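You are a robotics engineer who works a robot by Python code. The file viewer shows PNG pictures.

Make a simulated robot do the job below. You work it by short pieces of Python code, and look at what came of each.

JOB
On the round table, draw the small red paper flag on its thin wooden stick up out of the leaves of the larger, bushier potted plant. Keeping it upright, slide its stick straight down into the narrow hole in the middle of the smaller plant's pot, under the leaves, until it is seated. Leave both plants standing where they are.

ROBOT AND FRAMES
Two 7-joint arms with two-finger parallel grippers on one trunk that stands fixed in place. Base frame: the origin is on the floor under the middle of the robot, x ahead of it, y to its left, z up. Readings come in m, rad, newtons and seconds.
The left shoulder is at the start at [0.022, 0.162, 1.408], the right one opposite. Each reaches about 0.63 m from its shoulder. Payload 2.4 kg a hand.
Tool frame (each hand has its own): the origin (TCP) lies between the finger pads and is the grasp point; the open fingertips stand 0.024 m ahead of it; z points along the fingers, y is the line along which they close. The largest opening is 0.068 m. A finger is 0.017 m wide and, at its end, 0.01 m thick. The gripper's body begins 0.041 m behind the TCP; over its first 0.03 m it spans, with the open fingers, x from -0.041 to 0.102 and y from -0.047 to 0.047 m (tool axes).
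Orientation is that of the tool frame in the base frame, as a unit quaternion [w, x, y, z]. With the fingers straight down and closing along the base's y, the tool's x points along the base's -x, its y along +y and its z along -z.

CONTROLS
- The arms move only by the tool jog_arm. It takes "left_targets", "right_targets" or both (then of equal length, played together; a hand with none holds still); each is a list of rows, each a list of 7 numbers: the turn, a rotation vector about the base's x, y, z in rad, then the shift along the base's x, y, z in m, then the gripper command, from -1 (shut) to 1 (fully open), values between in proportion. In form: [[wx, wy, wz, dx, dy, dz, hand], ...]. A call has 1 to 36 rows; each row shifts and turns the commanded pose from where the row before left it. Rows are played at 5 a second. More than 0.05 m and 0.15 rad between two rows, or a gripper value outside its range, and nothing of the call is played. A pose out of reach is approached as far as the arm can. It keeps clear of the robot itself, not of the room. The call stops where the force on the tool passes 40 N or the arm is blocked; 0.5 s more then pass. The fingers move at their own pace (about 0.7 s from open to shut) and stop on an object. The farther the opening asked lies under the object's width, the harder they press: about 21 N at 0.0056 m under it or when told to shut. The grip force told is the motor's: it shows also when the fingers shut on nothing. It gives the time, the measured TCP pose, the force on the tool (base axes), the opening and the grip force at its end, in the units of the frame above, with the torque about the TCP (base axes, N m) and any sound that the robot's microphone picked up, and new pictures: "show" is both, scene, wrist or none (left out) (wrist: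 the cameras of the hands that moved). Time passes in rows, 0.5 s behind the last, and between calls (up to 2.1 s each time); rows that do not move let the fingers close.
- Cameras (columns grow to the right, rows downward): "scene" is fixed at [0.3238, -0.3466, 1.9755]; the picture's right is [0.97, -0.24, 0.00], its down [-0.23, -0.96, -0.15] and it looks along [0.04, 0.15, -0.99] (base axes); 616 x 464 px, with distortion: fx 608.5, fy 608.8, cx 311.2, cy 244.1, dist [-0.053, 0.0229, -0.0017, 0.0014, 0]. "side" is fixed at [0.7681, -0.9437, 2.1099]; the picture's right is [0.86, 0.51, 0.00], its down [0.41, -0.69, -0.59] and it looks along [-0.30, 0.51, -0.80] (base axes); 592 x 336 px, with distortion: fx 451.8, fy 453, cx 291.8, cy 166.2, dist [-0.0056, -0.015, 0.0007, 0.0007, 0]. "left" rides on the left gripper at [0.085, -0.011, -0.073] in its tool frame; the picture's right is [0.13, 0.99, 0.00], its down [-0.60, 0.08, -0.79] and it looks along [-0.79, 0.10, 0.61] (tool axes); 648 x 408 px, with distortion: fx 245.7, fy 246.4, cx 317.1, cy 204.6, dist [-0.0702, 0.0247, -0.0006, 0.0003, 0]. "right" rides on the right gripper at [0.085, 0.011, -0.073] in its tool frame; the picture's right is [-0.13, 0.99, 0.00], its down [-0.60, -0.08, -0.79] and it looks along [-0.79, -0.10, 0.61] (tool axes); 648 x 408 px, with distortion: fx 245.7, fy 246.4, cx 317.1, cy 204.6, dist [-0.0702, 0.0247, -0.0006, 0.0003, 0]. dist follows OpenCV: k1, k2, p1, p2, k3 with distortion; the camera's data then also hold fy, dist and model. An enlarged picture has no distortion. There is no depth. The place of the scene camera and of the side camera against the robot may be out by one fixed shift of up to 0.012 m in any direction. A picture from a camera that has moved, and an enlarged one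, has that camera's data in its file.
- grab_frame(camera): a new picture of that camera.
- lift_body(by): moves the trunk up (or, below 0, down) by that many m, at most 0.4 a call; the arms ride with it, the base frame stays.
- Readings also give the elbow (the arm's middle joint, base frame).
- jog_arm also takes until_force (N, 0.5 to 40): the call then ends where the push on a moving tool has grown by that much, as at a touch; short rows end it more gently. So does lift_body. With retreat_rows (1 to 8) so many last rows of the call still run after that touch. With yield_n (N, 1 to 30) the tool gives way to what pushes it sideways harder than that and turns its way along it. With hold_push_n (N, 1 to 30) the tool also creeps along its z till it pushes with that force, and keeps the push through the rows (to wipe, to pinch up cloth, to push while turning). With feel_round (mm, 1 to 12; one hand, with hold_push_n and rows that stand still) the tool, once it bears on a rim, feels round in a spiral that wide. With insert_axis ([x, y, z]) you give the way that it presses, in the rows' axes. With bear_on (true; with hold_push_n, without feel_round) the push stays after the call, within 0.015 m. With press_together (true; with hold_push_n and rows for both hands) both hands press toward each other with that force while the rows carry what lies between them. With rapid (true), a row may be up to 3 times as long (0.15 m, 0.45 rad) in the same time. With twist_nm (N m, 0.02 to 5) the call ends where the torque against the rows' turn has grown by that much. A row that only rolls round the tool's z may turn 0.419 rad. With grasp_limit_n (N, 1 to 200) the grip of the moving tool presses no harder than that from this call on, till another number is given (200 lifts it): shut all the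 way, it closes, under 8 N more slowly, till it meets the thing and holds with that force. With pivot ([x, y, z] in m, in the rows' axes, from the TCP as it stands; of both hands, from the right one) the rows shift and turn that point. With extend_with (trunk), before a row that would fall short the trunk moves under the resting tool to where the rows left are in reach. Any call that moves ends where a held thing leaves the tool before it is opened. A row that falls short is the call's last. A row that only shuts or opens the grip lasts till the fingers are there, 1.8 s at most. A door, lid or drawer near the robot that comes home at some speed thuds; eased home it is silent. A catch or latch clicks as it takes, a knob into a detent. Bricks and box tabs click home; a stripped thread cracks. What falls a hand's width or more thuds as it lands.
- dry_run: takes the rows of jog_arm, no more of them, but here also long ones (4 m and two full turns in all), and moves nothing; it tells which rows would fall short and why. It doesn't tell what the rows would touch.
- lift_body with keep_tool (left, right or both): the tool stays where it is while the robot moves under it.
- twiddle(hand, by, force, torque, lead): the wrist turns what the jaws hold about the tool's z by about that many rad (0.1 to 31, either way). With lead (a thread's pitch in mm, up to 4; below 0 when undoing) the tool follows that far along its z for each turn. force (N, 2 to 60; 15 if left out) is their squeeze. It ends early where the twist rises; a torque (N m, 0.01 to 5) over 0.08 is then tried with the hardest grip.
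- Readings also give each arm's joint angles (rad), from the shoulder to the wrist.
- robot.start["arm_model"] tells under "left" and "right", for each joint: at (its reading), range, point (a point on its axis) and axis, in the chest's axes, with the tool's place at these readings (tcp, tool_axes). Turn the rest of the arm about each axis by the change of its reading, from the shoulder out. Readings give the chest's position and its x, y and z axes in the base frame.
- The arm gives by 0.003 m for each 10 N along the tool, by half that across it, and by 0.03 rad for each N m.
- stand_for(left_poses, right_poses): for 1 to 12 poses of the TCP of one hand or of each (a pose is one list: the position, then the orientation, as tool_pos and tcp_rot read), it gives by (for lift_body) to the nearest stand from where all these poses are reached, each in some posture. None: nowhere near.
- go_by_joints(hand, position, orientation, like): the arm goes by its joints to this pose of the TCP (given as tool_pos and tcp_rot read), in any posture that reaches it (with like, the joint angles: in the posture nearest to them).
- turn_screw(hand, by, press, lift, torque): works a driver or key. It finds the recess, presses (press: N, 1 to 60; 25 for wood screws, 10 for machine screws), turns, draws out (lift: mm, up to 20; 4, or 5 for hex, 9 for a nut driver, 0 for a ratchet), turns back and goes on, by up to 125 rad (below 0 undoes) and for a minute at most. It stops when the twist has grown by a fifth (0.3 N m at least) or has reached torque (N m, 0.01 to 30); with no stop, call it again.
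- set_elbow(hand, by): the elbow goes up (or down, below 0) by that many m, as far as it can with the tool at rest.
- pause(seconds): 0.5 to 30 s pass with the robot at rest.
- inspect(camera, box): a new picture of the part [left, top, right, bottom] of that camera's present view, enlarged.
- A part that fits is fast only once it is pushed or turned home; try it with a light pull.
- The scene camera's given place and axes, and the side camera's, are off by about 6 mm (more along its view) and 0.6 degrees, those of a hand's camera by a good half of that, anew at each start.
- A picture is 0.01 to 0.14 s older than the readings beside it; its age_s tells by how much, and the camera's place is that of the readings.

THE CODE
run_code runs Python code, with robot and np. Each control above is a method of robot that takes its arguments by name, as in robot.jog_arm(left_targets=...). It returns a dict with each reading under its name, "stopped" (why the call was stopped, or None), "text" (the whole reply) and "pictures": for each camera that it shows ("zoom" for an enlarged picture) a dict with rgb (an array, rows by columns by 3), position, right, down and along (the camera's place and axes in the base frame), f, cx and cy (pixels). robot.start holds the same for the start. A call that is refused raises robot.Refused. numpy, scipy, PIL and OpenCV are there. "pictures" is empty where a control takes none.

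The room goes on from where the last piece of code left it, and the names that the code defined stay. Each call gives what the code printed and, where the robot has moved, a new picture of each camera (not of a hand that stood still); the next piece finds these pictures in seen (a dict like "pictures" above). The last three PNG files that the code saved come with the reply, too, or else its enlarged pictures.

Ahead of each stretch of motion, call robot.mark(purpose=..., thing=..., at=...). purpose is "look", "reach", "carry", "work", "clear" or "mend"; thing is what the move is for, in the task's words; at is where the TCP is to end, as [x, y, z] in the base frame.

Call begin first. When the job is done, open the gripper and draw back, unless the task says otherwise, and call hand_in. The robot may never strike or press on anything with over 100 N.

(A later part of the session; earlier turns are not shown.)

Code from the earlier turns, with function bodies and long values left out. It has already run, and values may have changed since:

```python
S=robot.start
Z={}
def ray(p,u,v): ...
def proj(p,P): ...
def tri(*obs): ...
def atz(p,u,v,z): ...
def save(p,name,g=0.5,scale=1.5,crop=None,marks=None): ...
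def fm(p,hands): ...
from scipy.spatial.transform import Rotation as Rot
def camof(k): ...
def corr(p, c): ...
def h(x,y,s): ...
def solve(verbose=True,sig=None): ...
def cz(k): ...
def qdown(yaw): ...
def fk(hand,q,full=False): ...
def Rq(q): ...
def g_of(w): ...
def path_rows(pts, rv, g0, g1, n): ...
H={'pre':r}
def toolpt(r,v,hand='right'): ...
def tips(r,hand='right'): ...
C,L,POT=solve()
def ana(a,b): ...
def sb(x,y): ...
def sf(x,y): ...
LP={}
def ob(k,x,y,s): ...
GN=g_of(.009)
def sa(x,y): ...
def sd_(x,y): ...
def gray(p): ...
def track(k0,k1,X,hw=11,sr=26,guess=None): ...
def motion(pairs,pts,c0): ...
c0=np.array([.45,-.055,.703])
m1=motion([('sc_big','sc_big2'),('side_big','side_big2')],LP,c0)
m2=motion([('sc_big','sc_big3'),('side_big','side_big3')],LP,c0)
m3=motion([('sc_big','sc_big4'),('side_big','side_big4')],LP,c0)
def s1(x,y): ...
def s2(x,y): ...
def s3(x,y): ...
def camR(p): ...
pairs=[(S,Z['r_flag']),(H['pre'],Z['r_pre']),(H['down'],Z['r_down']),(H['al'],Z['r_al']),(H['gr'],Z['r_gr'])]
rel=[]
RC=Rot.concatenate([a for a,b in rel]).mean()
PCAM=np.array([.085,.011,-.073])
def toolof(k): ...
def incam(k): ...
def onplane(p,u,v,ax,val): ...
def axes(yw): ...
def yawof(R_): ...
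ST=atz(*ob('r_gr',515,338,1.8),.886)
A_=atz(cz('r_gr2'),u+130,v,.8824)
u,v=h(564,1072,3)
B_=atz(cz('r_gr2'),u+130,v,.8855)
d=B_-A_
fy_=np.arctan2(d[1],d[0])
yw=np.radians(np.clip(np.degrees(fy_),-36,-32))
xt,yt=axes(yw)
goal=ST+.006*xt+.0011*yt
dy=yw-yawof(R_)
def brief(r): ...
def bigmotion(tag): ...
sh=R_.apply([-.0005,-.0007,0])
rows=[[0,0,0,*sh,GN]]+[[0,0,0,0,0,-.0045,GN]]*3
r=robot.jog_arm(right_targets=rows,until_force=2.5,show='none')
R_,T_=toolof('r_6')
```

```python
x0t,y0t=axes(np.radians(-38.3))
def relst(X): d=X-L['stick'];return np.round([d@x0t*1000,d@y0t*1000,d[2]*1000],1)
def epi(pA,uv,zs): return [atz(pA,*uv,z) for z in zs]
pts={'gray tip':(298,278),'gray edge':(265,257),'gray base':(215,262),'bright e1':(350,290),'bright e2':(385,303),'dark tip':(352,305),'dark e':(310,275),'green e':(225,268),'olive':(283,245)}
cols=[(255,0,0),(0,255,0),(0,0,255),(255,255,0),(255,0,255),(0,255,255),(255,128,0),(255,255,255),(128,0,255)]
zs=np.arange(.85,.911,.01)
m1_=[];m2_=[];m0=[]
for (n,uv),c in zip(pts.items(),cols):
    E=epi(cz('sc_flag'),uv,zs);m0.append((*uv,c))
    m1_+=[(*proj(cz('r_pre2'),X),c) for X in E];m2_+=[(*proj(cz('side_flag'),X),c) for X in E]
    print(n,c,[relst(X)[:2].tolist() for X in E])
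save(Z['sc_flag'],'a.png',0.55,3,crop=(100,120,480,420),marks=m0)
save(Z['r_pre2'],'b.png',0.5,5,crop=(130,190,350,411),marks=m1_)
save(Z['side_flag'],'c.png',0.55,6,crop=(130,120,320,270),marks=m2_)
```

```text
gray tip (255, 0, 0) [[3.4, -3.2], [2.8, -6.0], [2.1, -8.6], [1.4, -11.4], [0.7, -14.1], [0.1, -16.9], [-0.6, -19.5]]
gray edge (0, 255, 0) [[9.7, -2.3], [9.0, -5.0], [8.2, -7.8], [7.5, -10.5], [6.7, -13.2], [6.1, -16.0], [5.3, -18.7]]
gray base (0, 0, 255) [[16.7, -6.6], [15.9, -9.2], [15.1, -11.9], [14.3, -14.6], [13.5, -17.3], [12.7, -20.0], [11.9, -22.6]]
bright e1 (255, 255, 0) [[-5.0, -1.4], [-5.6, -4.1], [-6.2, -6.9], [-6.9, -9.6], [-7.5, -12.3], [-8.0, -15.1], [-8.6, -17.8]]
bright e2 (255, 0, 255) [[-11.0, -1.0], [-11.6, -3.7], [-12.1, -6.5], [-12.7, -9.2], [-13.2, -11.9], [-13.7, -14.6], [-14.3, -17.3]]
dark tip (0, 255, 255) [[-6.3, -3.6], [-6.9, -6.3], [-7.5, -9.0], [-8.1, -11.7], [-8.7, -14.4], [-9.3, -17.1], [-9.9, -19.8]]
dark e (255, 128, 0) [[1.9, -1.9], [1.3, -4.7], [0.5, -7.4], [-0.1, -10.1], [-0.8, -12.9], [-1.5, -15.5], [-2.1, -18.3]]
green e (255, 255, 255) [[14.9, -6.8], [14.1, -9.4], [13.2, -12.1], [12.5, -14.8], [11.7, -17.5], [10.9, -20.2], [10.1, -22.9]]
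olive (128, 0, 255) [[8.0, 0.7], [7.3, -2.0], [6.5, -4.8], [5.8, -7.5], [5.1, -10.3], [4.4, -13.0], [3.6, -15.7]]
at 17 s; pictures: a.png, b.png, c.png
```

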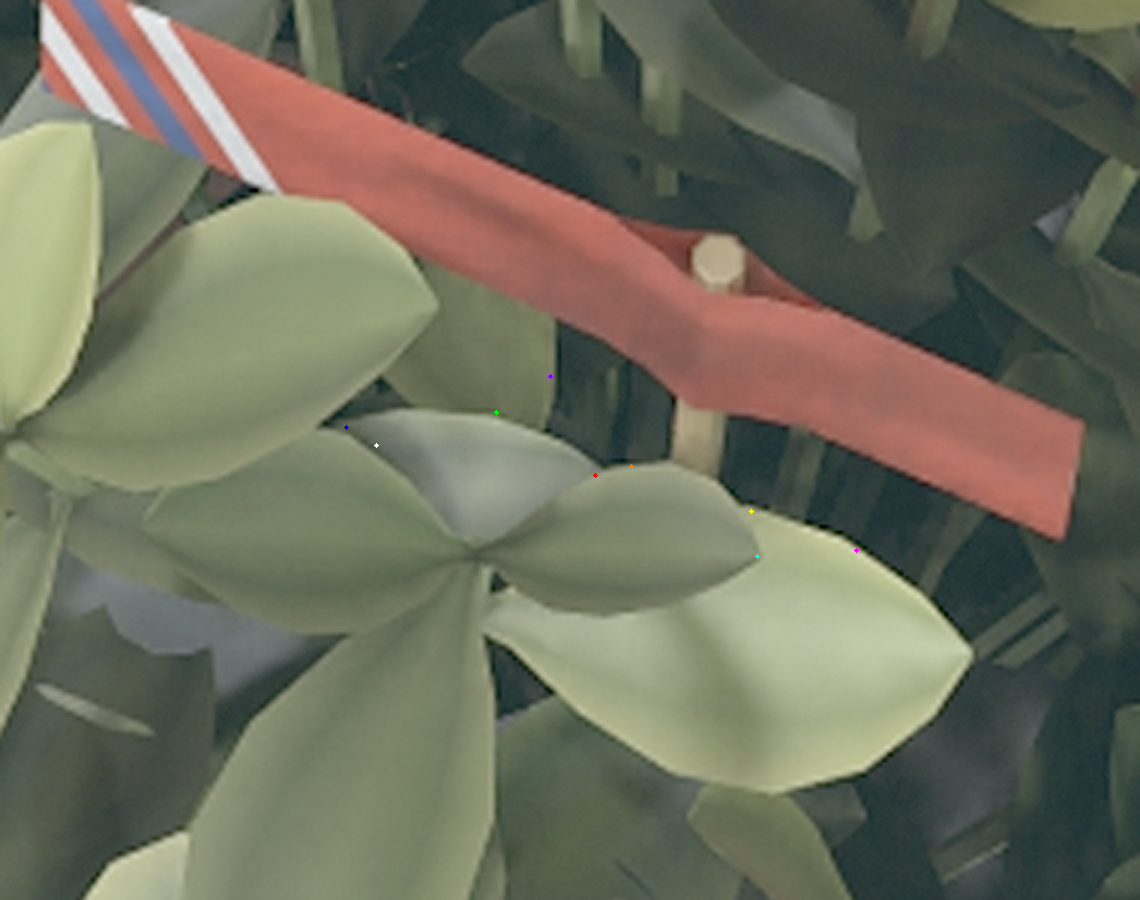

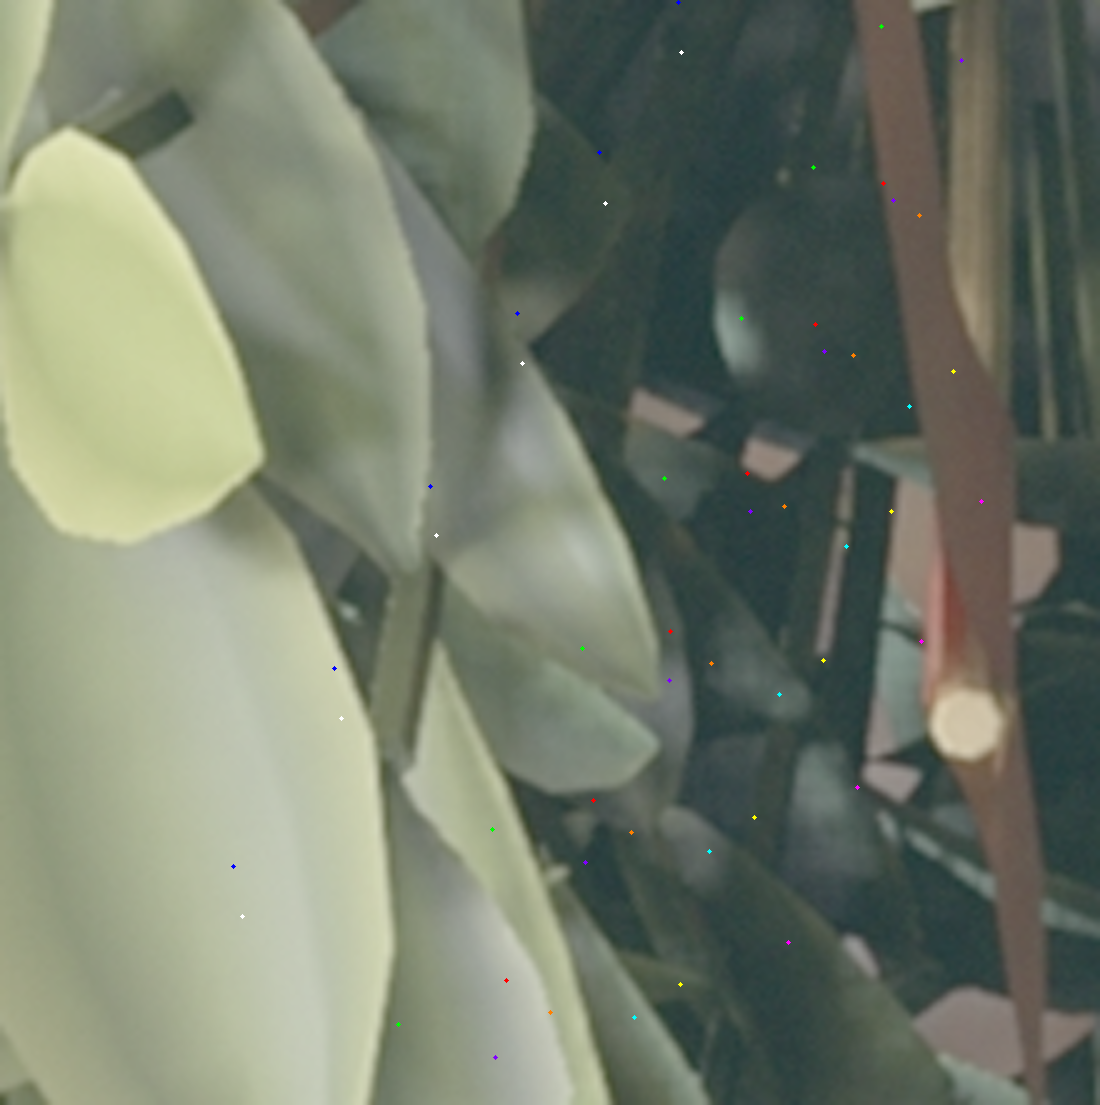

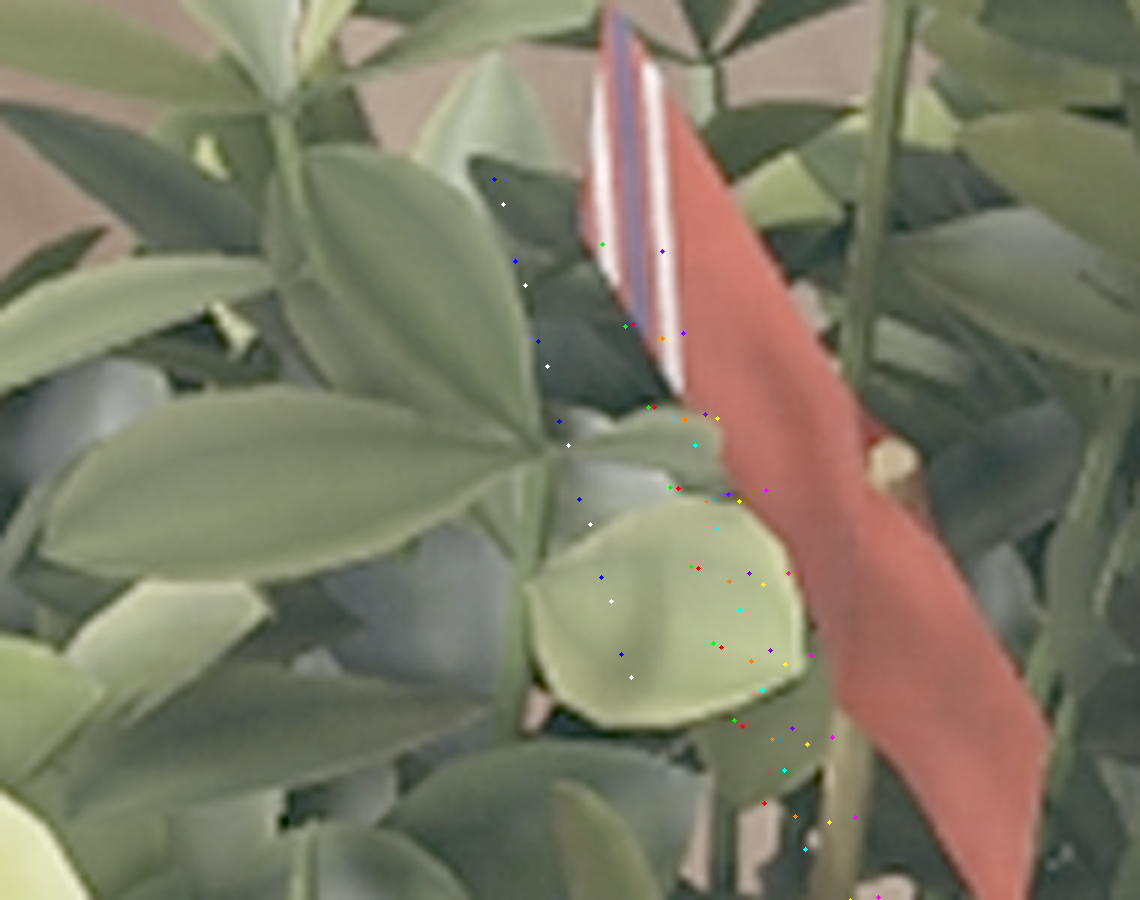

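```python
def sbu(x,y): u,v=h(x,y,3);return (u+110,v+20)
def curve_match(pA,ptsA,pB,polyB,zr=(.87,.94)):
    # for each point of A: heights at which its ray crosses the polyline seen in B
    out=[];polyB=np.array(polyB,float)
    for uv in ptsA:
        best=None
        for z in np.arange(*zr,.0005):
            X=atz(pA,*uv,z);q=proj(pB,X);a=polyB[:-1];b=polyB[1:];t=np.clip(((q-a)*(b-a)).sum(1)/((b-a)**2).sum(1),0,1)
            d=np.linalg.norm(a+(b-a)*t[:,None]-q,axis=1).min()
            if best is None or d<best[0]: best=(d,X)
        out.append(best)
    return out
def show(n,res): print(n,[(relst(X).tolist(),round(d,1)) for d,X in res]);return [X for d,X in res]
pB=cz('r_pre2');hb=lambda P:[h(*a,2) for a in P]
EDG={}
EDG['pale']=show('tall pale',curve_match(cz('sc_big'),[sbu(*a) for a in[(378,350),(400,365),(450,372),(495,355),(510,325)]],pB,hb([(812,330),(806,400),(830,490),(880,560),(940,588),(955,575)])))
EDG['low']=show('tall low',curve_match(cz('sc_big'),[sbu(*a) for a in[(345,403),(380,400),(420,385)]],pB,hb([(690,265),(705,310),(760,370),(805,400)])))
EDG['toflag']=show('L toflag',curve_match(cz('sc_flag'),[(150,203),(180,186),(213,188),(232,202),(244,222)],pB,hb([(330,520),(365,570),(400,660),(420,760),(416,822)])))
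EDG['small']=show('L small',curve_match(cz('sc_flag'),[(130,163),(133,200),(125,240)],pB,hb([(290,433),(330,470),(363,565),(320,595),(280,590)])))
Z['r_7']=robot.inspect(camera='right',box=[225,40,425,230])['pictures']['zoom']
m6=bigmotion('7')
def now(X,m=None):
    m=m6 if m is None else m
    return c0+Rot.from_rotvec(m[3:]).apply(np.array(X)-c0)+m[:3]
R_,T_=toolof('r_7')
mk=[proj(cz('r_7'),now(X)) for E in EDG.values() for X in E]+[(*proj(cz('r_7'),now(LP[n])),(0,255,255)) for n in LP if n[0] in 'tL']+[(*proj(cz('r_7'),now(L['stick'])),(255,0,0))]
save(Z['r_7'],'a.png',0.5,3,crop=(100,0,548,411),marks=mk)
```

```text
tall pale [([33.3, 16.2, 13.0], np.float64(6.0)), ([29.6, 17.0, 8.0], np.float64(0.1)), ([21.4, 17.6, 13.5], np.float64(0.4)), ([15.9, 22.4, 16.5], np.float64(0.0)), ([15.6, 27.2, 18.5], np.float64(0.9))]
tall low [([35.2, 8.4, 5.0], np.float64(0.2)), ([30.3, 10.9, 6.0], np.float64(0.7)), ([25.5, 16.0, 6.0], np.float64(0.7))]
L toflag [([24.9, -18.3, 23.0], np.float64(0.4)), ([21.2, -15.9, 30.0], np.float64(0.0)), ([16.2, -15.2, 34.5], np.float64(0.1)), ([12.7, -16.0, 34.5], np.float64(0.0)), ([10.0, -17.0, 31.0], np.float64(0.2))]
L small [([29.5, -16.3, 31.5], np.float64(0.2)), ([27.6, -18.8, 22.0], np.float64(0.3)), ([27.0, -22.1, 11.0], np.float64(0.9))]
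25 shift mm [-9.1 -4.6 -0. ] turn deg [-0.2  -0.27  5.05] med 0.42
at 17 s; pictures: a.png
```

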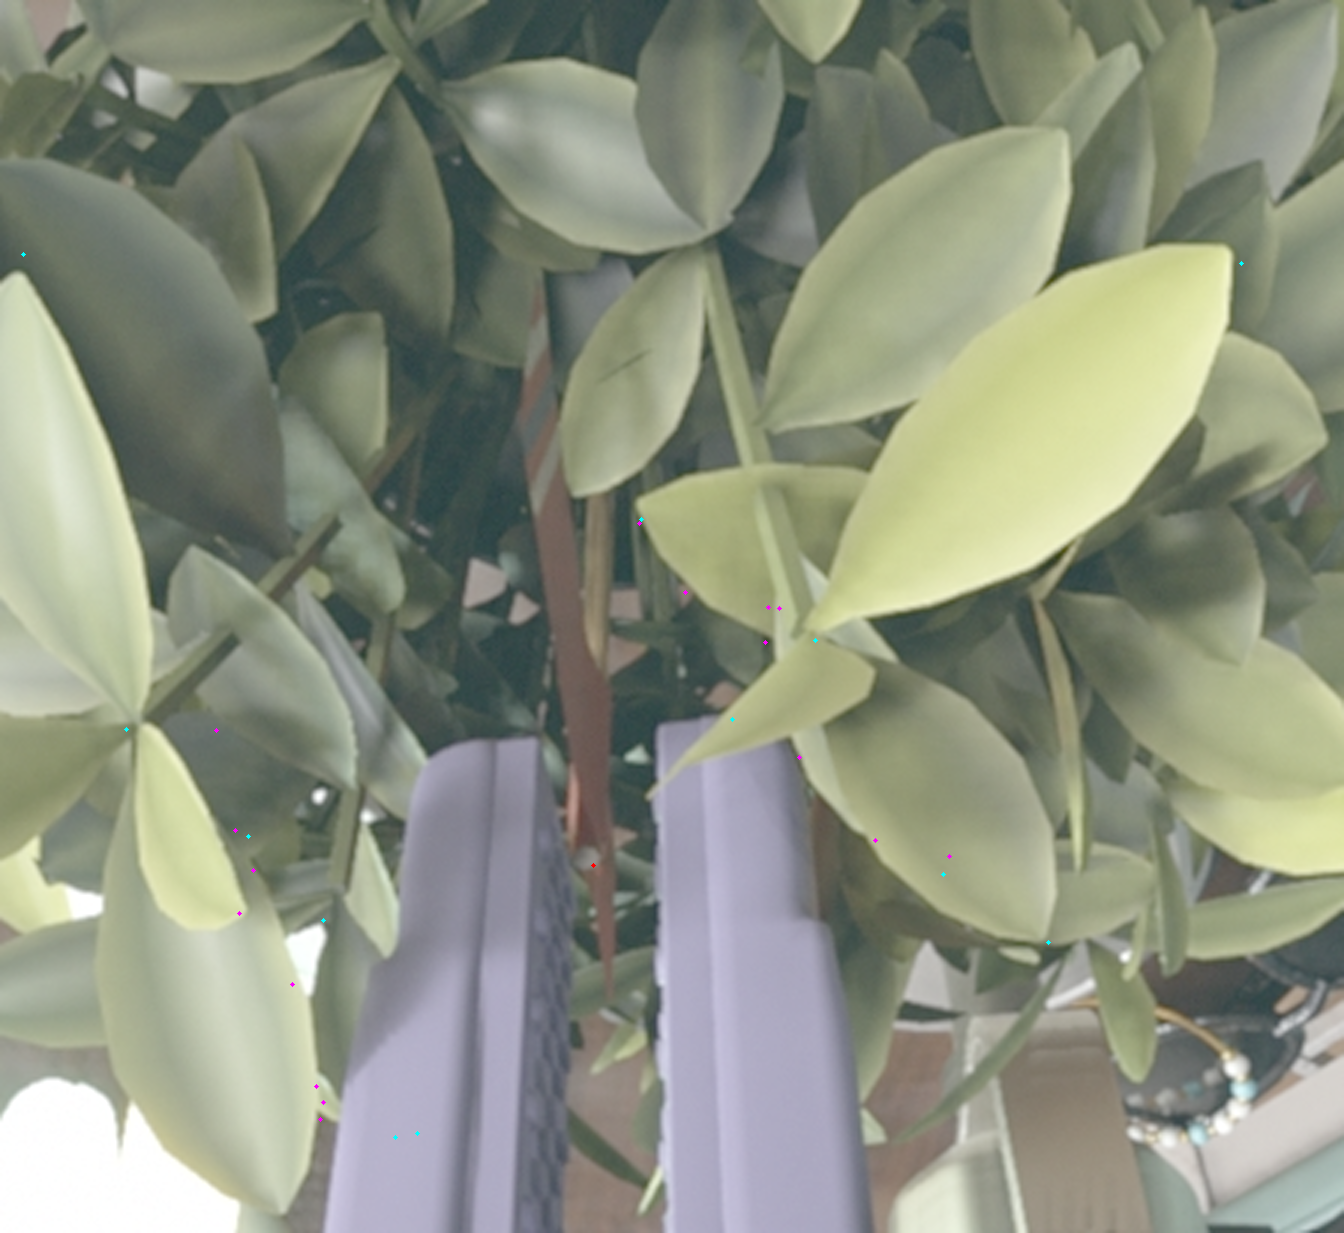

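```python
EDG['gray']=show('gray',curve_match(cz('sc_flag'),[(217,260),(240,256),(265,257),(283,263),(298,278)],pB,[(h(x,y,5)[0]+130,h(x,y,5)[1]+190) for x,y in[(385,150),(470,270),(530,360),(610,520),(655,650),(650,695)]],zr=(.86,.9)))
EDG['bright']=show('bright',curve_match(cz('sc_flag'),[(350,290),(385,303),(405,320),(423,338)],cz('side_flag'),[(h(x,y,6)[0]+130,h(x,y,6)[1]+120) for x,y in[(690,497),(745,500),(790,560),(803,610),(803,668)]],zr=(.875,.91)))
EDG['bright2']=show('bright by hand cam',curve_match(cz('sc_flag'),[(350,290),(385,303),(405,320),(423,338)],cz('r_pre'),hb([(495,345),(515,390),(535,450),(553,520),(553,570)]),zr=(.875,.915)))
EDG['dark']=show('dark',curve_match(cz('sc_flag'),[(290,282),(310,275),(330,277),(352,305)],cz('r_pre'),hb([(492,375),(520,425),(535,470),(528,520),(510,532)]),zr=(.885,.915)))
m5=motion([('sc_big','sc_b5'),('side_big','side_b5')],LP,c0)
states=[('1','r_fing',(554,32,1.8),m1,.0282),('2','r_al2',(603,415,2),m2,.0077),('3','r_gr',(515,338,1.8),m3,.0077),('5','r_5',(631,485,2),m5,.0077),('6','r_6',(625,385,2),m6,.0077)]
for n,k,uv,m_,w in states:
    R_,T_=toolof(k);st=R_.inv().apply(atz(*ob(k,*uv),.886)-T_)*1000-[0,.7,0]
    pl=R_.inv().apply(now(L['stick'],m_)-T_)*1000-[0,.7,0]
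    print(n,'T',np.round(T_,4),'yaw',round(np.degrees(yawof(R_)),1),'stick seen',np.round(st,1),'stick by plant',np.round(pl,1),'thin face',round(-(w*500+10.7),1))
    for e in('gray','bright','bright2','dark','toflag'):
        print('    ',e,[np.round(R_.inv().apply(now(X,m_)-T_)*1000-[0,.7,0],1).tolist() for X in EDG[e]])
```

```text
gray [([14.1, -14.6, -5.0], np.float64(0.1)), ([10.9, -12.9, -3.0], np.float64(0.4)), ([7.2, -11.9, -1.5], np.float64(0.4)), ([4.3, -11.5, -1.5], np.float64(0.3)), ([1.2, -12.0, -4.0], np.float64(0.2))]
bright [([-8.0, -15.1, 13.5], np.float64(0.2)), ([-14.0, -15.4, 16.5], np.float64(0.0)), ([-17.7, -15.2, 11.5], np.float64(0.1)), ([-21.5, -17.7, 15.5], np.float64(0.6))]
bright by hand cam [([-8.0, -14.9, 13.0], np.float64(0.4)), ([-13.8, -14.9, 14.5], np.float64(0.2)), ([-17.8, -15.9, 14.0], np.float64(0.2)), ([-21.3, -16.7, 11.5], np.float64(0.0))]
dark [([1.1, -17.1, 10.5], np.float64(0.0)), ([-1.4, -15.7, 14.0], np.float64(0.4)), ([-4.7, -15.8, 18.0], np.float64(0.2)), ([-9.3, -17.2, 14.0], np.float64(0.2))]
35 shift mm [-8.6 -3.6  0.1] turn deg [ 0.13 -0.18  2.96] med 0.3
1 T [ 0.4514 -0.0559  0.9279] yaw -38.1 stick seen [ 2.6 -4.  41.9] stick by plant [ 1.7 -3.  41.9] thin face -24.8
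     gray [[16.9, -16.4, 46.9], [13.6, -15.1, 44.9], [9.8, -14.3, 43.4], [6.9, -14.1, 43.4], [3.8, -14.9, 45.9]]
     bright [[-5.0, -18.6, 28.3], [-11.0, -19.4, 25.3], [-14.7, -19.5, 30.3], [-18.3, -22.2, 26.2]]
     bright2 [[-5.0, -18.5, 28.8], [-10.9, -18.9, 27.3], [-14.7, -20.1, 27.8], [-18.2, -21.2, 30.2]]
     dark [[4.2, -19.9, 31.4], [1.6, -18.7, 27.8], [-1.7, -19.0, 23.8], [-6.2, -20.8, 27.8]]
     toflag [[28.0, -19.3, 19.0], [24.2, -17.0, 12.0], [19.2, -16.8, 7.4], [15.8, -17.8, 7.4], [13.1, -19.1, 10.9]]
2 T [ 0.4464 -0.0559  0.917 ] yaw -42.7 stick seen [ 1.2 -2.5 31. ] stick by plant [-0.9 -1.5 30.9] thin face -14.5
     gray [[12.5, -16.7, 35.7], [9.4, -14.9, 33.7], [5.7, -13.7, 32.3], [2.8, -13.2, 32.3], [-0.2, -13.6, 34.8]]
     bright [[-9.6, -16.1, 17.3], [-15.7, -16.2, 14.4], [-19.3, -15.8, 19.4], [-23.3, -18.1, 15.4]]
     bright2 [[-9.7, -16.0, 17.8], [-15.5, -15.7, 16.4], [-19.5, -16.4, 16.9], [-23.0, -17.1, 19.4]]
     dark [[-0.6, -18.5, 20.3], [-3.1, -17.0, 16.8], [-6.4, -16.9, 12.8], [-11.1, -18.2, 16.8]]
     toflag [[23.0, -20.8, 7.6], [19.4, -18.1, 0.7], [14.4, -17.2, -3.8], [10.9, -17.8, -3.8], [8.1, -18.8, -0.3]]
3 T [ 0.4477 -0.0596  0.9079] yaw -40.2 stick seen [ 7.2 -3.6 21.9] stick by plant [ 6.2 -2.4 21.2] thin face -14.5
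     gray [[18.2, -18.8, 26.1], [15.3, -16.8, 24.2], [11.7, -15.2, 22.7], [8.9, -14.4, 22.7], [5.8, -14.5, 25.3]]
     bright [[-3.9, -16.3, 7.9], [-10.0, -15.9, 4.9], [-13.5, -15.1, 10.0], [-17.7, -17.0, 6.0]]
     bright2 [[-3.9, -16.2, 8.4], [-9.7, -15.4, 6.9], [-13.8, -15.8, 7.5], [-17.3, -16.0, 10.0]]
     dark [[4.9, -19.6, 10.8], [2.5, -17.8, 7.3], [-0.8, -17.5, 3.3], [-5.5, -18.3, 7.4]]
     toflag [[28.0, -24.2, -1.9], [24.7, -21.3, -8.9], [19.8, -20.0, -13.4], [16.2, -20.3, -13.3], [13.4, -20.9, -9.8]]
5 T [ 0.436  -0.0538  0.9114] yaw -33.2 stick seen [-6.5 -2.6 25.4] stick by plant [-6.9 -2.3 24.8] thin face -14.5
     gray [[7.7, -16.3, 29.9], [4.5, -14.8, 27.8], [0.7, -13.9, 26.3], [-2.2, -13.6, 26.3], [-5.3, -14.2, 28.8]]
     bright [[-14.3, -17.8, 11.3], [-20.3, -18.4, 8.3], [-24.0, -18.3, 13.3], [-27.7, -20.9, 9.4]]
     bright2 [[-14.3, -17.6, 11.8], [-20.2, -17.8, 10.3], [-24.1, -18.9, 10.8], [-27.6, -19.8, 13.3]]
     dark [[-5.1, -19.4, 14.4], [-7.8, -18.1, 10.9], [-11.0, -18.3, 6.9], [-15.6, -20.0, 10.9]]
     toflag [[18.6, -19.8, 1.9], [14.9, -17.5, -5.1], [9.9, -17.1, -9.6], [6.4, -18.0, -9.6], [3.7, -19.1, -6.1]]
6 T [ 0.4362 -0.054   0.9082] yaw -33.3 stick seen [-5.6 -3.2 22.2] stick by plant [-6.  -2.7 21.7] thin face -14.5
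     gray [[8.1, -17.2, 26.8], [4.9, -15.6, 24.8], [1.2, -14.5, 23.3], [-1.7, -14.2, 23.3], [-4.8, -14.7, 25.8]]
     bright [[-13.9, -17.8, 8.2], [-19.9, -18.1, 5.2], [-23.6, -17.9, 10.2], [-27.4, -20.4, 6.2]]
     bright2 [[-13.9, -17.6, 8.7], [-19.8, -17.6, 7.2], [-23.7, -18.6, 7.7], [-27.3, -19.3, 10.2]]
     dark [[-4.8, -19.8, 11.3], [-7.4, -18.4, 7.8], [-10.6, -18.5, 3.8], [-15.2, -19.9, 7.7]]
     toflag [[19.0, -21.1, -1.1], [15.4, -18.6, -8.1], [10.4, -18.0, -12.7], [6.9, -18.8, -12.7], [4.1, -19.8, -9.2]]
at 17 s; pictures: none, as the robot has not moved
```

```python
R_,T_=toolof('r_7')
def c3(x,y): u,v=h(x,y,3);return (cz('r_7'),u+100,v)
FL={n:atz(*c3(*uv),z) for n,uv,z in[('stT',(517,415),.8824),('stick',(587,858),.886),('oT',(612,1000),.8855)]}
for n,X in FL.items(): print(n,X,np.round(R_.inv().apply(X-T_)*1000-[0,.7,0],1))
d=FL['oT']-FL['stT'];print('flag heading',np.degrees(np.arctan2(d[1],d[0])))
d=FL['oT']-FL['stick'];print('short end heading',np.degrees(np.arctan2(d[1],d[0])))
st=R_.inv().apply(FL['stick']-T_)-[0,.0007,0]
want=np.array([.0125,-.0021])
sh=R_.apply([st[0]-want[0],st[1]-want[1],0]);sh[2]=0;print(sh)
rows=[[0,0,0,0,0,.003,GN],[0,0,0,*(sh*.3+[0,0,.001]),GN],[0,0,0,*(sh*.4),GN],[0,0,0,*(sh*.3),GN]]
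robot.mark(purpose='mend',thing='red paper flag',at=[float(T_[0]+sh[0]),float(T_[1]+sh[1]),.895])
r=robot.jog_arm(right_targets=rows,show='none');brief(r)
m8=bigmotion('8')
Z['r_8']=robot.inspect(camera='right',box=[265,105,365,195])['pictures']['zoom']
R_,T_=toolof('r_8');print(T_,np.degrees(yawof(R_)))
for e in('gray','bright2','dark'):
    print('    ',e,[np.round(R_.inv().apply(now(X,m8)-T_)*1000-[0,.7,0],1).tolist() for X in EDG[e]])
save(Z['r_8'],'a.png',0.5,2,marks=[proj(cz('r_8'),X) for X in FL.values()]+[(*proj(incam('r_8'),[x,.0007,T_[2]-.886]),(0,255,255)) for x in(-.0085,0,.0085)])
```

```text
stT [ 0.408  -0.0373  0.8824] [32.8 -2.1 25.7]
stick [ 0.4394 -0.0592  0.886 ] [-5.5 -3.2 22.2]
oT [ 0.4554 -0.0704  0.8855] [-25.   -3.7  22.7]
flag heading -34.92706823033493
short end heading -34.99202019855864
[ 0.01448008 -0.01075929  0.        ]
time_s 18.4; right_tool_pos [0.4505, -0.0645, 0.9109]; right_tcp_rot [-0.001, 0.286, 0.958, -0.001]; right_force [0.2, 0.1, 0.2]; right_moment [0.01, 0.03, 0.06]; right_grip_width 0.0078; right_grip_force 0.1; stopped None; 
[]
21 shift mm [-10.9  -4.1  -0. ] turn deg [0.11 0.1  6.61] med 0.54
[ 0.44980703 -0.06431363  0.91176628] -33.18485292859694
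     gray [[24.9, -17.1, 30.3], [21.8, -15.5, 28.3], [18.1, -14.3, 26.8], [15.2, -13.9, 26.8], [12.1, -14.3, 29.3]]
     bright2 [[2.8, -17.0, 12.4], [-3.0, -16.8, 10.9], [-7.0, -17.7, 11.4], [-10.5, -18.4, 13.9]]
     dark [[11.9, -19.4, 14.9], [9.4, -17.9, 11.4], [6.1, -17.9, 7.4], [1.5, -19.3, 11.4]]
at 18 s; pictures: scene, right, side, a.png
```

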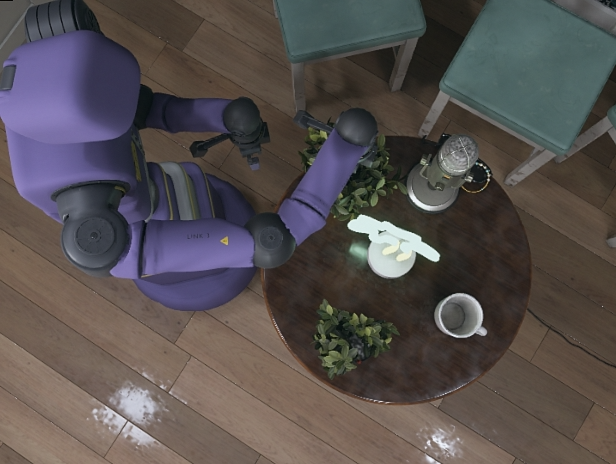

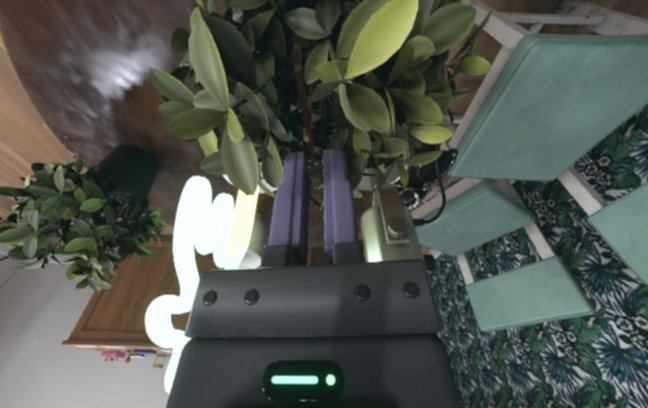

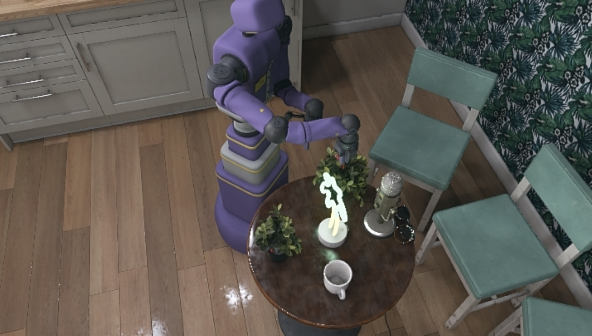

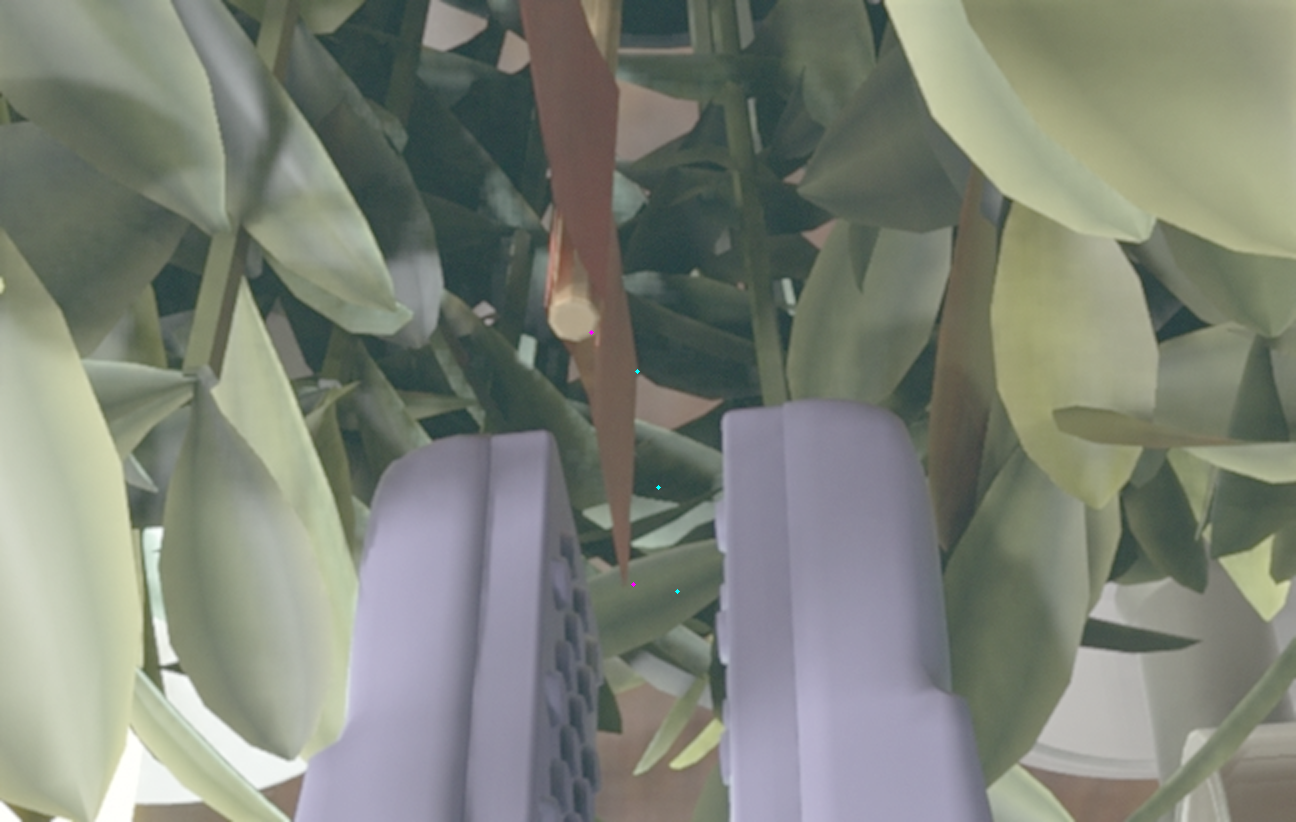

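```python
rows=[[0,0,0,0,0,-.002,GN]]*4+[[0,0,0,*(R_.apply([0,.0002,0])+[0,0,-.003]),GN]]*3
robot.mark(purpose='reach',thing='red paper flag',at=[.45,-.064,.895])
r=robot.jog_arm(right_targets=rows,until_force=2.5,show='none');brief(r)
m9=bigmotion('9')
Z['r_9']=robot.inspect(camera='right',box=[255,115,375,215])['pictures']['zoom']
R_,T_=toolof('r_9');print(T_,np.degrees(yawof(R_)))
save(Z['r_9'],'a.png',0.5,2,marks=[(*proj(incam('r_9'),[x,.0007,T_[2]-.886]),(0,255,255)) for x in(-.0085,0,.0085)])
```

```text
time_s 19.7; right_tool_pos [0.4505, -0.0632, 0.9078]; right_tcp_rot [-0.001, 0.286, 0.958, -0.001]; right_force [0.1, 1.4, 0.1]; right_moment [-0.02, 0.01, 0.01]; right_grip_width 0.0078; right_grip_force 0.1; stopped stopped in row 4 (right hand): the force on the tool changed by as much as was asked; the commanded pose now lies on the row's line, as far along as the tool got; 
["stopped in row 4 (right hand): the force on the tool changed by as much as was asked; the commanded pose now lies on the row's line, as far along as the tool got"]
21 shift mm [-10.9  -4.2  -0.1] turn deg [0.08 0.11 6.61] med 0.54
[ 0.45087639 -0.06344215  0.9068499 ] -33.14315828072954
at 20 s; pictures: scene, right, side, a.png
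```

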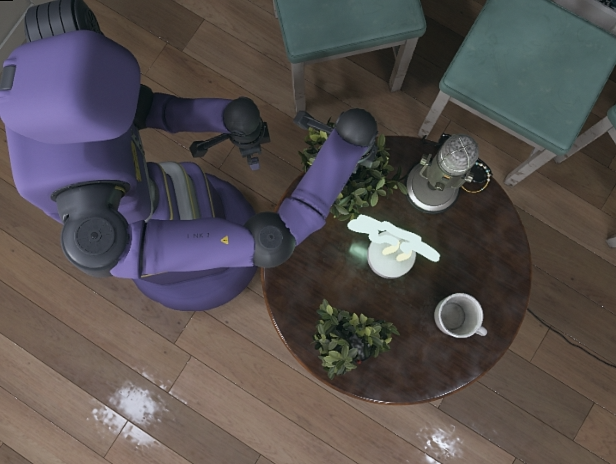

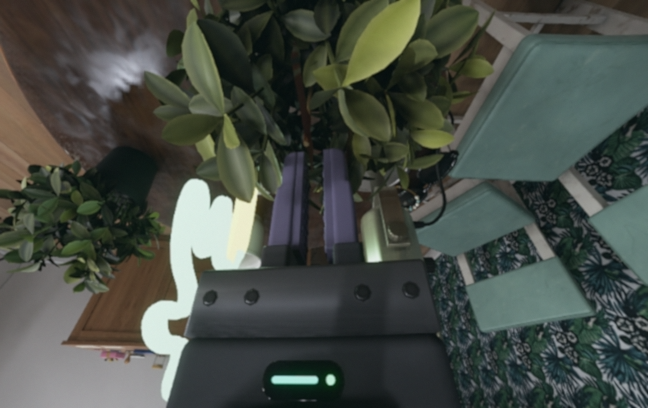

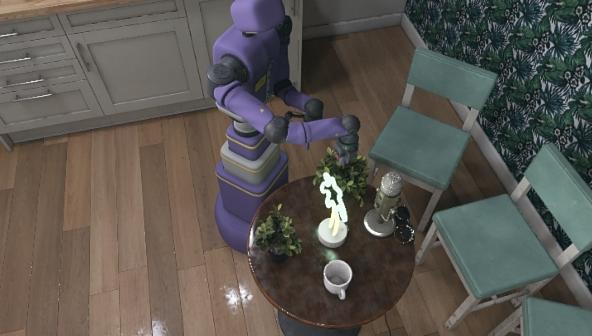

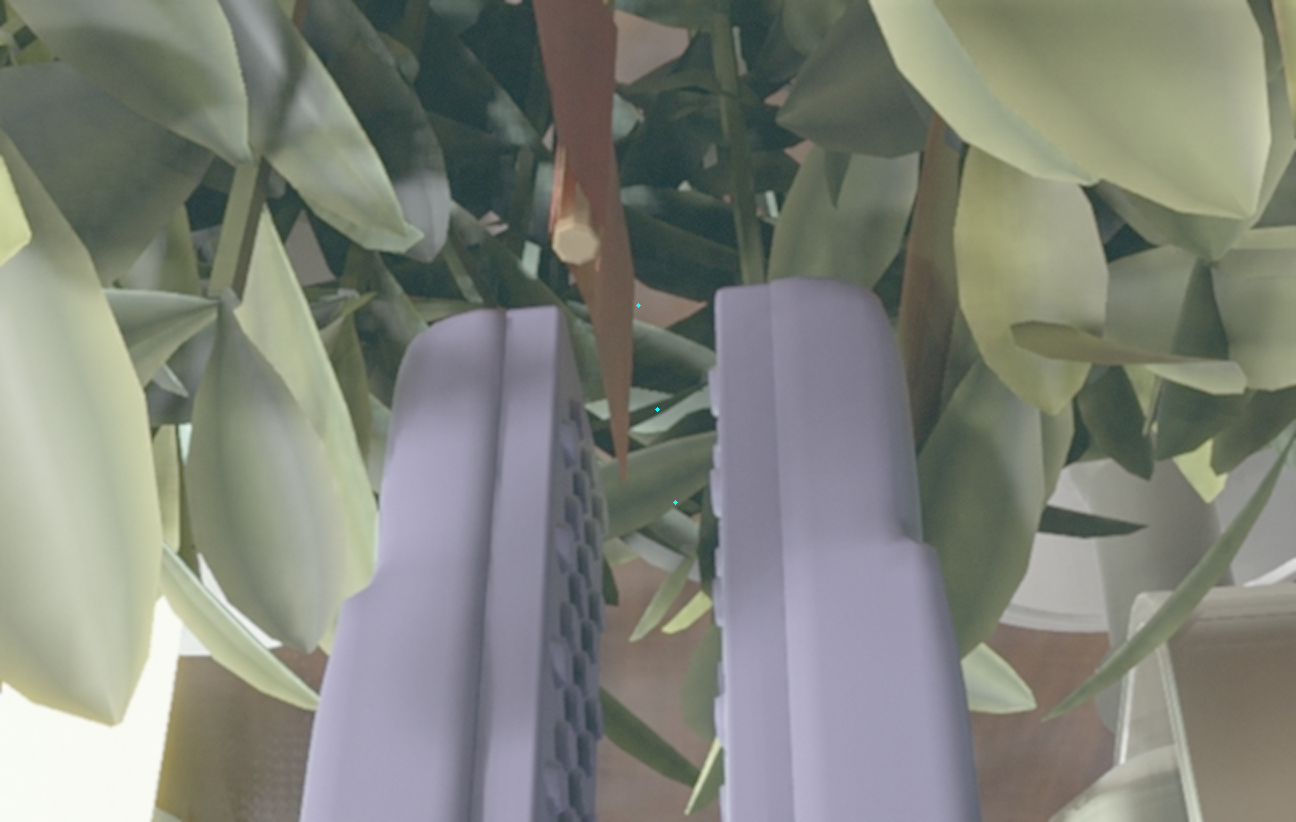

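```python
R0,T0=toolof('r_9');yw0=yawof(R0);xt,yt=axes(yw0);up=np.array([0,0,1.])
ST=atz(*ob('r_9',575,243,2),.886);print('stick',ST,np.round(R0.inv().apply(ST-T0)*1000-[0,.7,0],1))
P0=T0+R0.apply([0,-.0039+.0007,.024])
def pose(py,pz,th,psi):
    Rr=Rot.from_rotvec(xt*np.radians(th));P=P0+yt*py*1e-3+up*pz*1e-3
    T=P+Rr.apply(T0-P0);Ry=Rot.from_rotvec(up*np.radians(psi))
    return Ry*Rr*R0,ST+Ry.apply(T-ST)
def rows_of(ps,g):
    return [[*(b[0]*a[0].inv()).as_rotvec().tolist(),*(b[1]-a[1]).tolist(),g] for a,b in zip(ps[:-1],ps[1:])]
seq=[(0,0,0,0),(0,1.5,3,0),(-.6,1.8,7,0),(-1.8,1.8,10,0),(-2.4,1.0,10,0),(-2.6,-1,10,0),(-2.6,-3,10,0),(-2.6,-5,10,0)]
rows=rows_of([pose(*s) for s in seq],GN)
print(robot.dry_run(right_targets=rows)['text'])
robot.mark(purpose='mend',thing='red paper flag',at=[.451,-.062,.902])
r=robot.jog_arm(right_targets=rows,until_force=2.5,show='none');brief(r)
m10=bigmotion('10')
Z['r_10']=robot.inspect(camera='right',box=[255,115,375,215])['pictures']['zoom']
R_,T_=toolof('r_10');print(T_,pose(*seq[-1])[1],np.degrees((R_*pose(*seq[-1])[0].inv()).as_rotvec()))
save(Z['r_10'],'a.png',0.5,2,marks=[proj(cz('r_10'),ST)])
```

```text
stick [ 0.4383 -0.0579  0.886 ] [13.6 -2.9 20.9]
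every row is in reach
time_s 22.0; right_tool_pos [0.4502, -0.0648, 0.9026]; right_tcp_rot [-0.025, 0.285, 0.955, -0.083]; right_force [-0.4, -0.3, 0.3]; right_moment [0.0, -0.03, 0.03]; right_grip_width 0.0078; right_grip_force 0.1; stopped None; 
[]
27 shift mm [-10.5  -6.5  -0.3] turn deg [-0.28 -0.03  4.5 ] med 0.39
[ 0.44910196 -0.06457004  0.90225239] [ 0.45170562 -0.06217221  0.90091959] [ 2.13542351e-01 -1.07266849e-04 -1.22473981e-01]
at 22 s; pictures: scene, right, side, a.png
```

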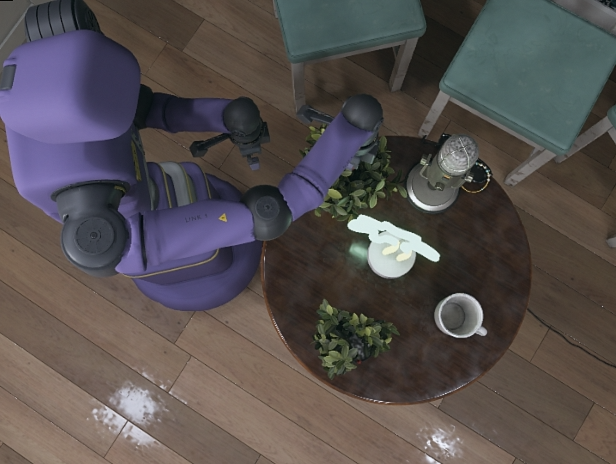

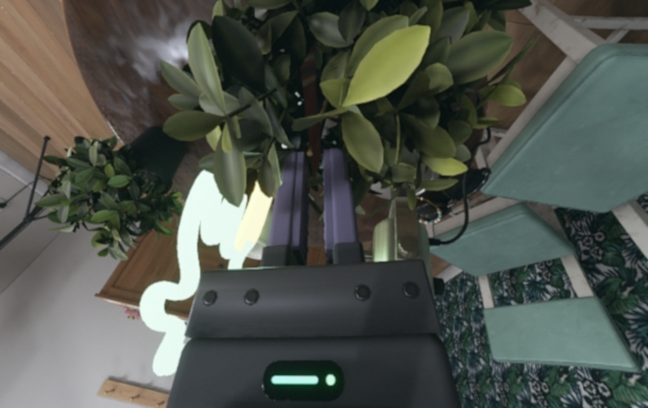

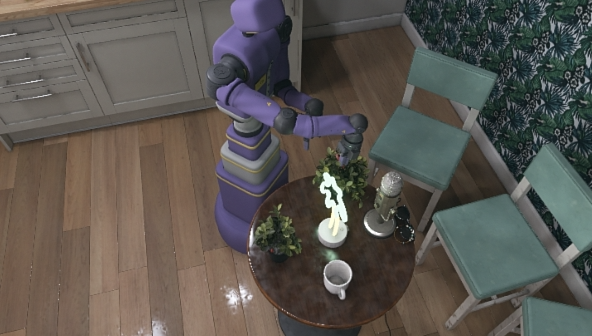

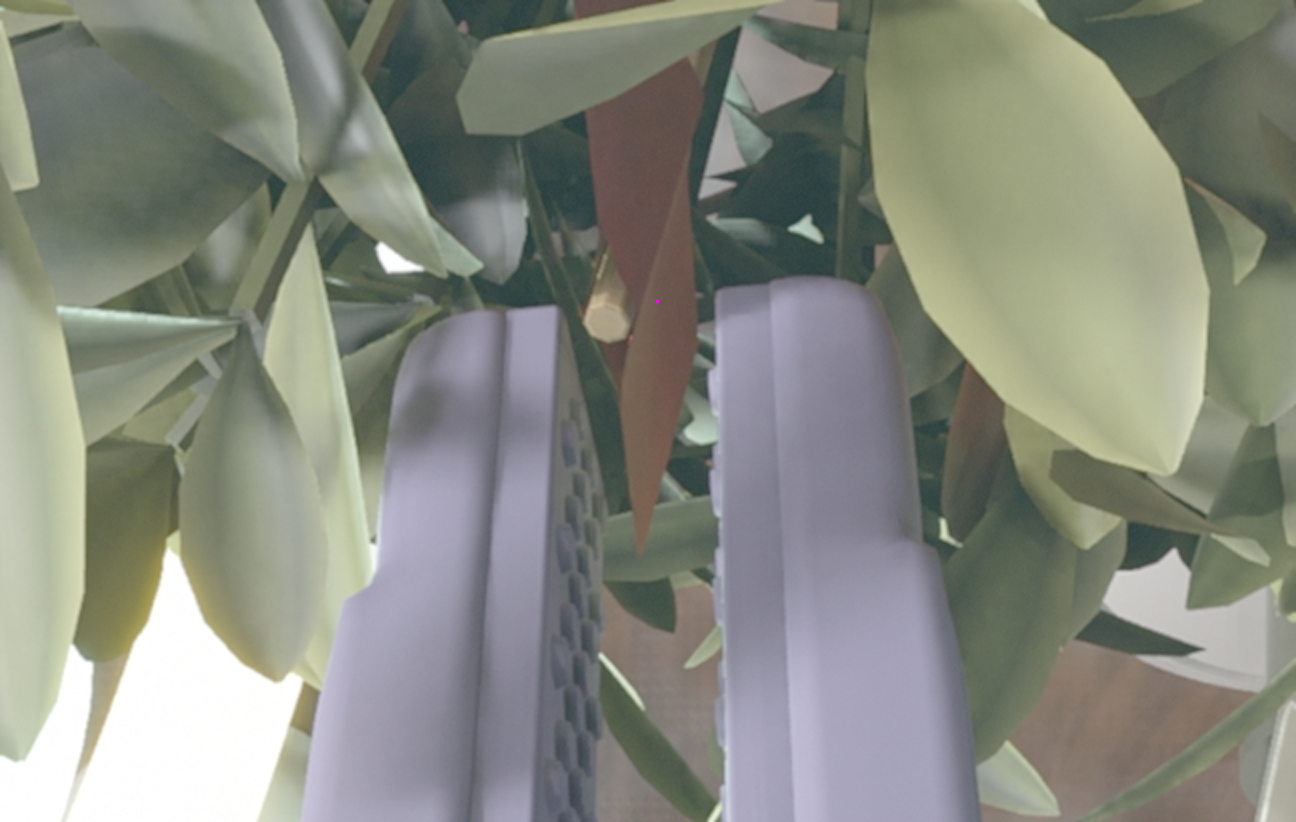

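```python
ST2=atz(*ob('r_10',607,320,2),.886);OT2=atz(*ob('r_10',641,556,2),.8855)
d=OT2-ST2;print(ST2,'moved',np.round(R0.inv().apply(ST2-ST)*1000,1),'short end heading',np.degrees(np.arctan2(d[1],d[0])))
yw1=np.radians(-26);x1,y1=axes(yw1)
Rf=Rq(qdown(yw1));Tf=ST2-.0125*x1+.0018*y1;Tf[2]=.8945
Ra,Ta=pose(*seq[-1]);print(Ta,Tf)
rv=(Rf*Ra.inv()).as_rotvec()
ps=[(Rot.from_rotvec(rv*t)*Ra,Ta+(Tf-Ta)*t) for t in(0,.15,.35,.55,.75,.9,1)]
robot.mark(purpose='reach',thing='red paper flag',at=Tf.tolist())
r=robot.jog_arm(right_targets=rows_of(ps,GN),until_force=3,show='none');brief(r)
m11=bigmotion('11')
Z['r_11']=robot.inspect(camera='right',box=[255,115,375,215])['pictures']['zoom']
R_,T_=toolof('r_11');print(T_,Tf,np.degrees((R_*Rf.inv()).as_rotvec()))
save(Z['r_11'],'a.png',0.5,2,marks=[proj(cz('r_11'),ST2)]+[(*proj(incam('r_11'),[x,.0007,T_[2]-.886]),(0,255,255)) for x in(-.0085,0,.0085)])
```

```text
[ 0.4378 -0.0614  0.886 ] moved [-1.5 -3.2  0. ] short end heading -36.37264685593477
[ 0.45170562 -0.06217221  0.90091959] [ 0.44982399 -0.06526181  0.8945    ]
time_s 23.6; right_tool_pos [0.4486, -0.067, 0.8946]; right_tcp_rot [-0.002, 0.223, 0.975, 0.001]; right_force [-0.3, -0.1, 1.0]; right_moment [0.01, 0.0, 0.02]; right_grip_width 0.0077; right_grip_force 0.0; stopped None; 
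[]
20 shift mm [-12.   -4.5   0.4] turn deg [ 0.78 -0.12  7.68] med 0.53
[ 0.44705408 -0.06710836  0.89556586] [ 0.44982399 -0.06526181  0.8945    ] [0.1750677  0.23297828 0.09316944]
at 24 s; pictures: scene, right, side, a.png
```

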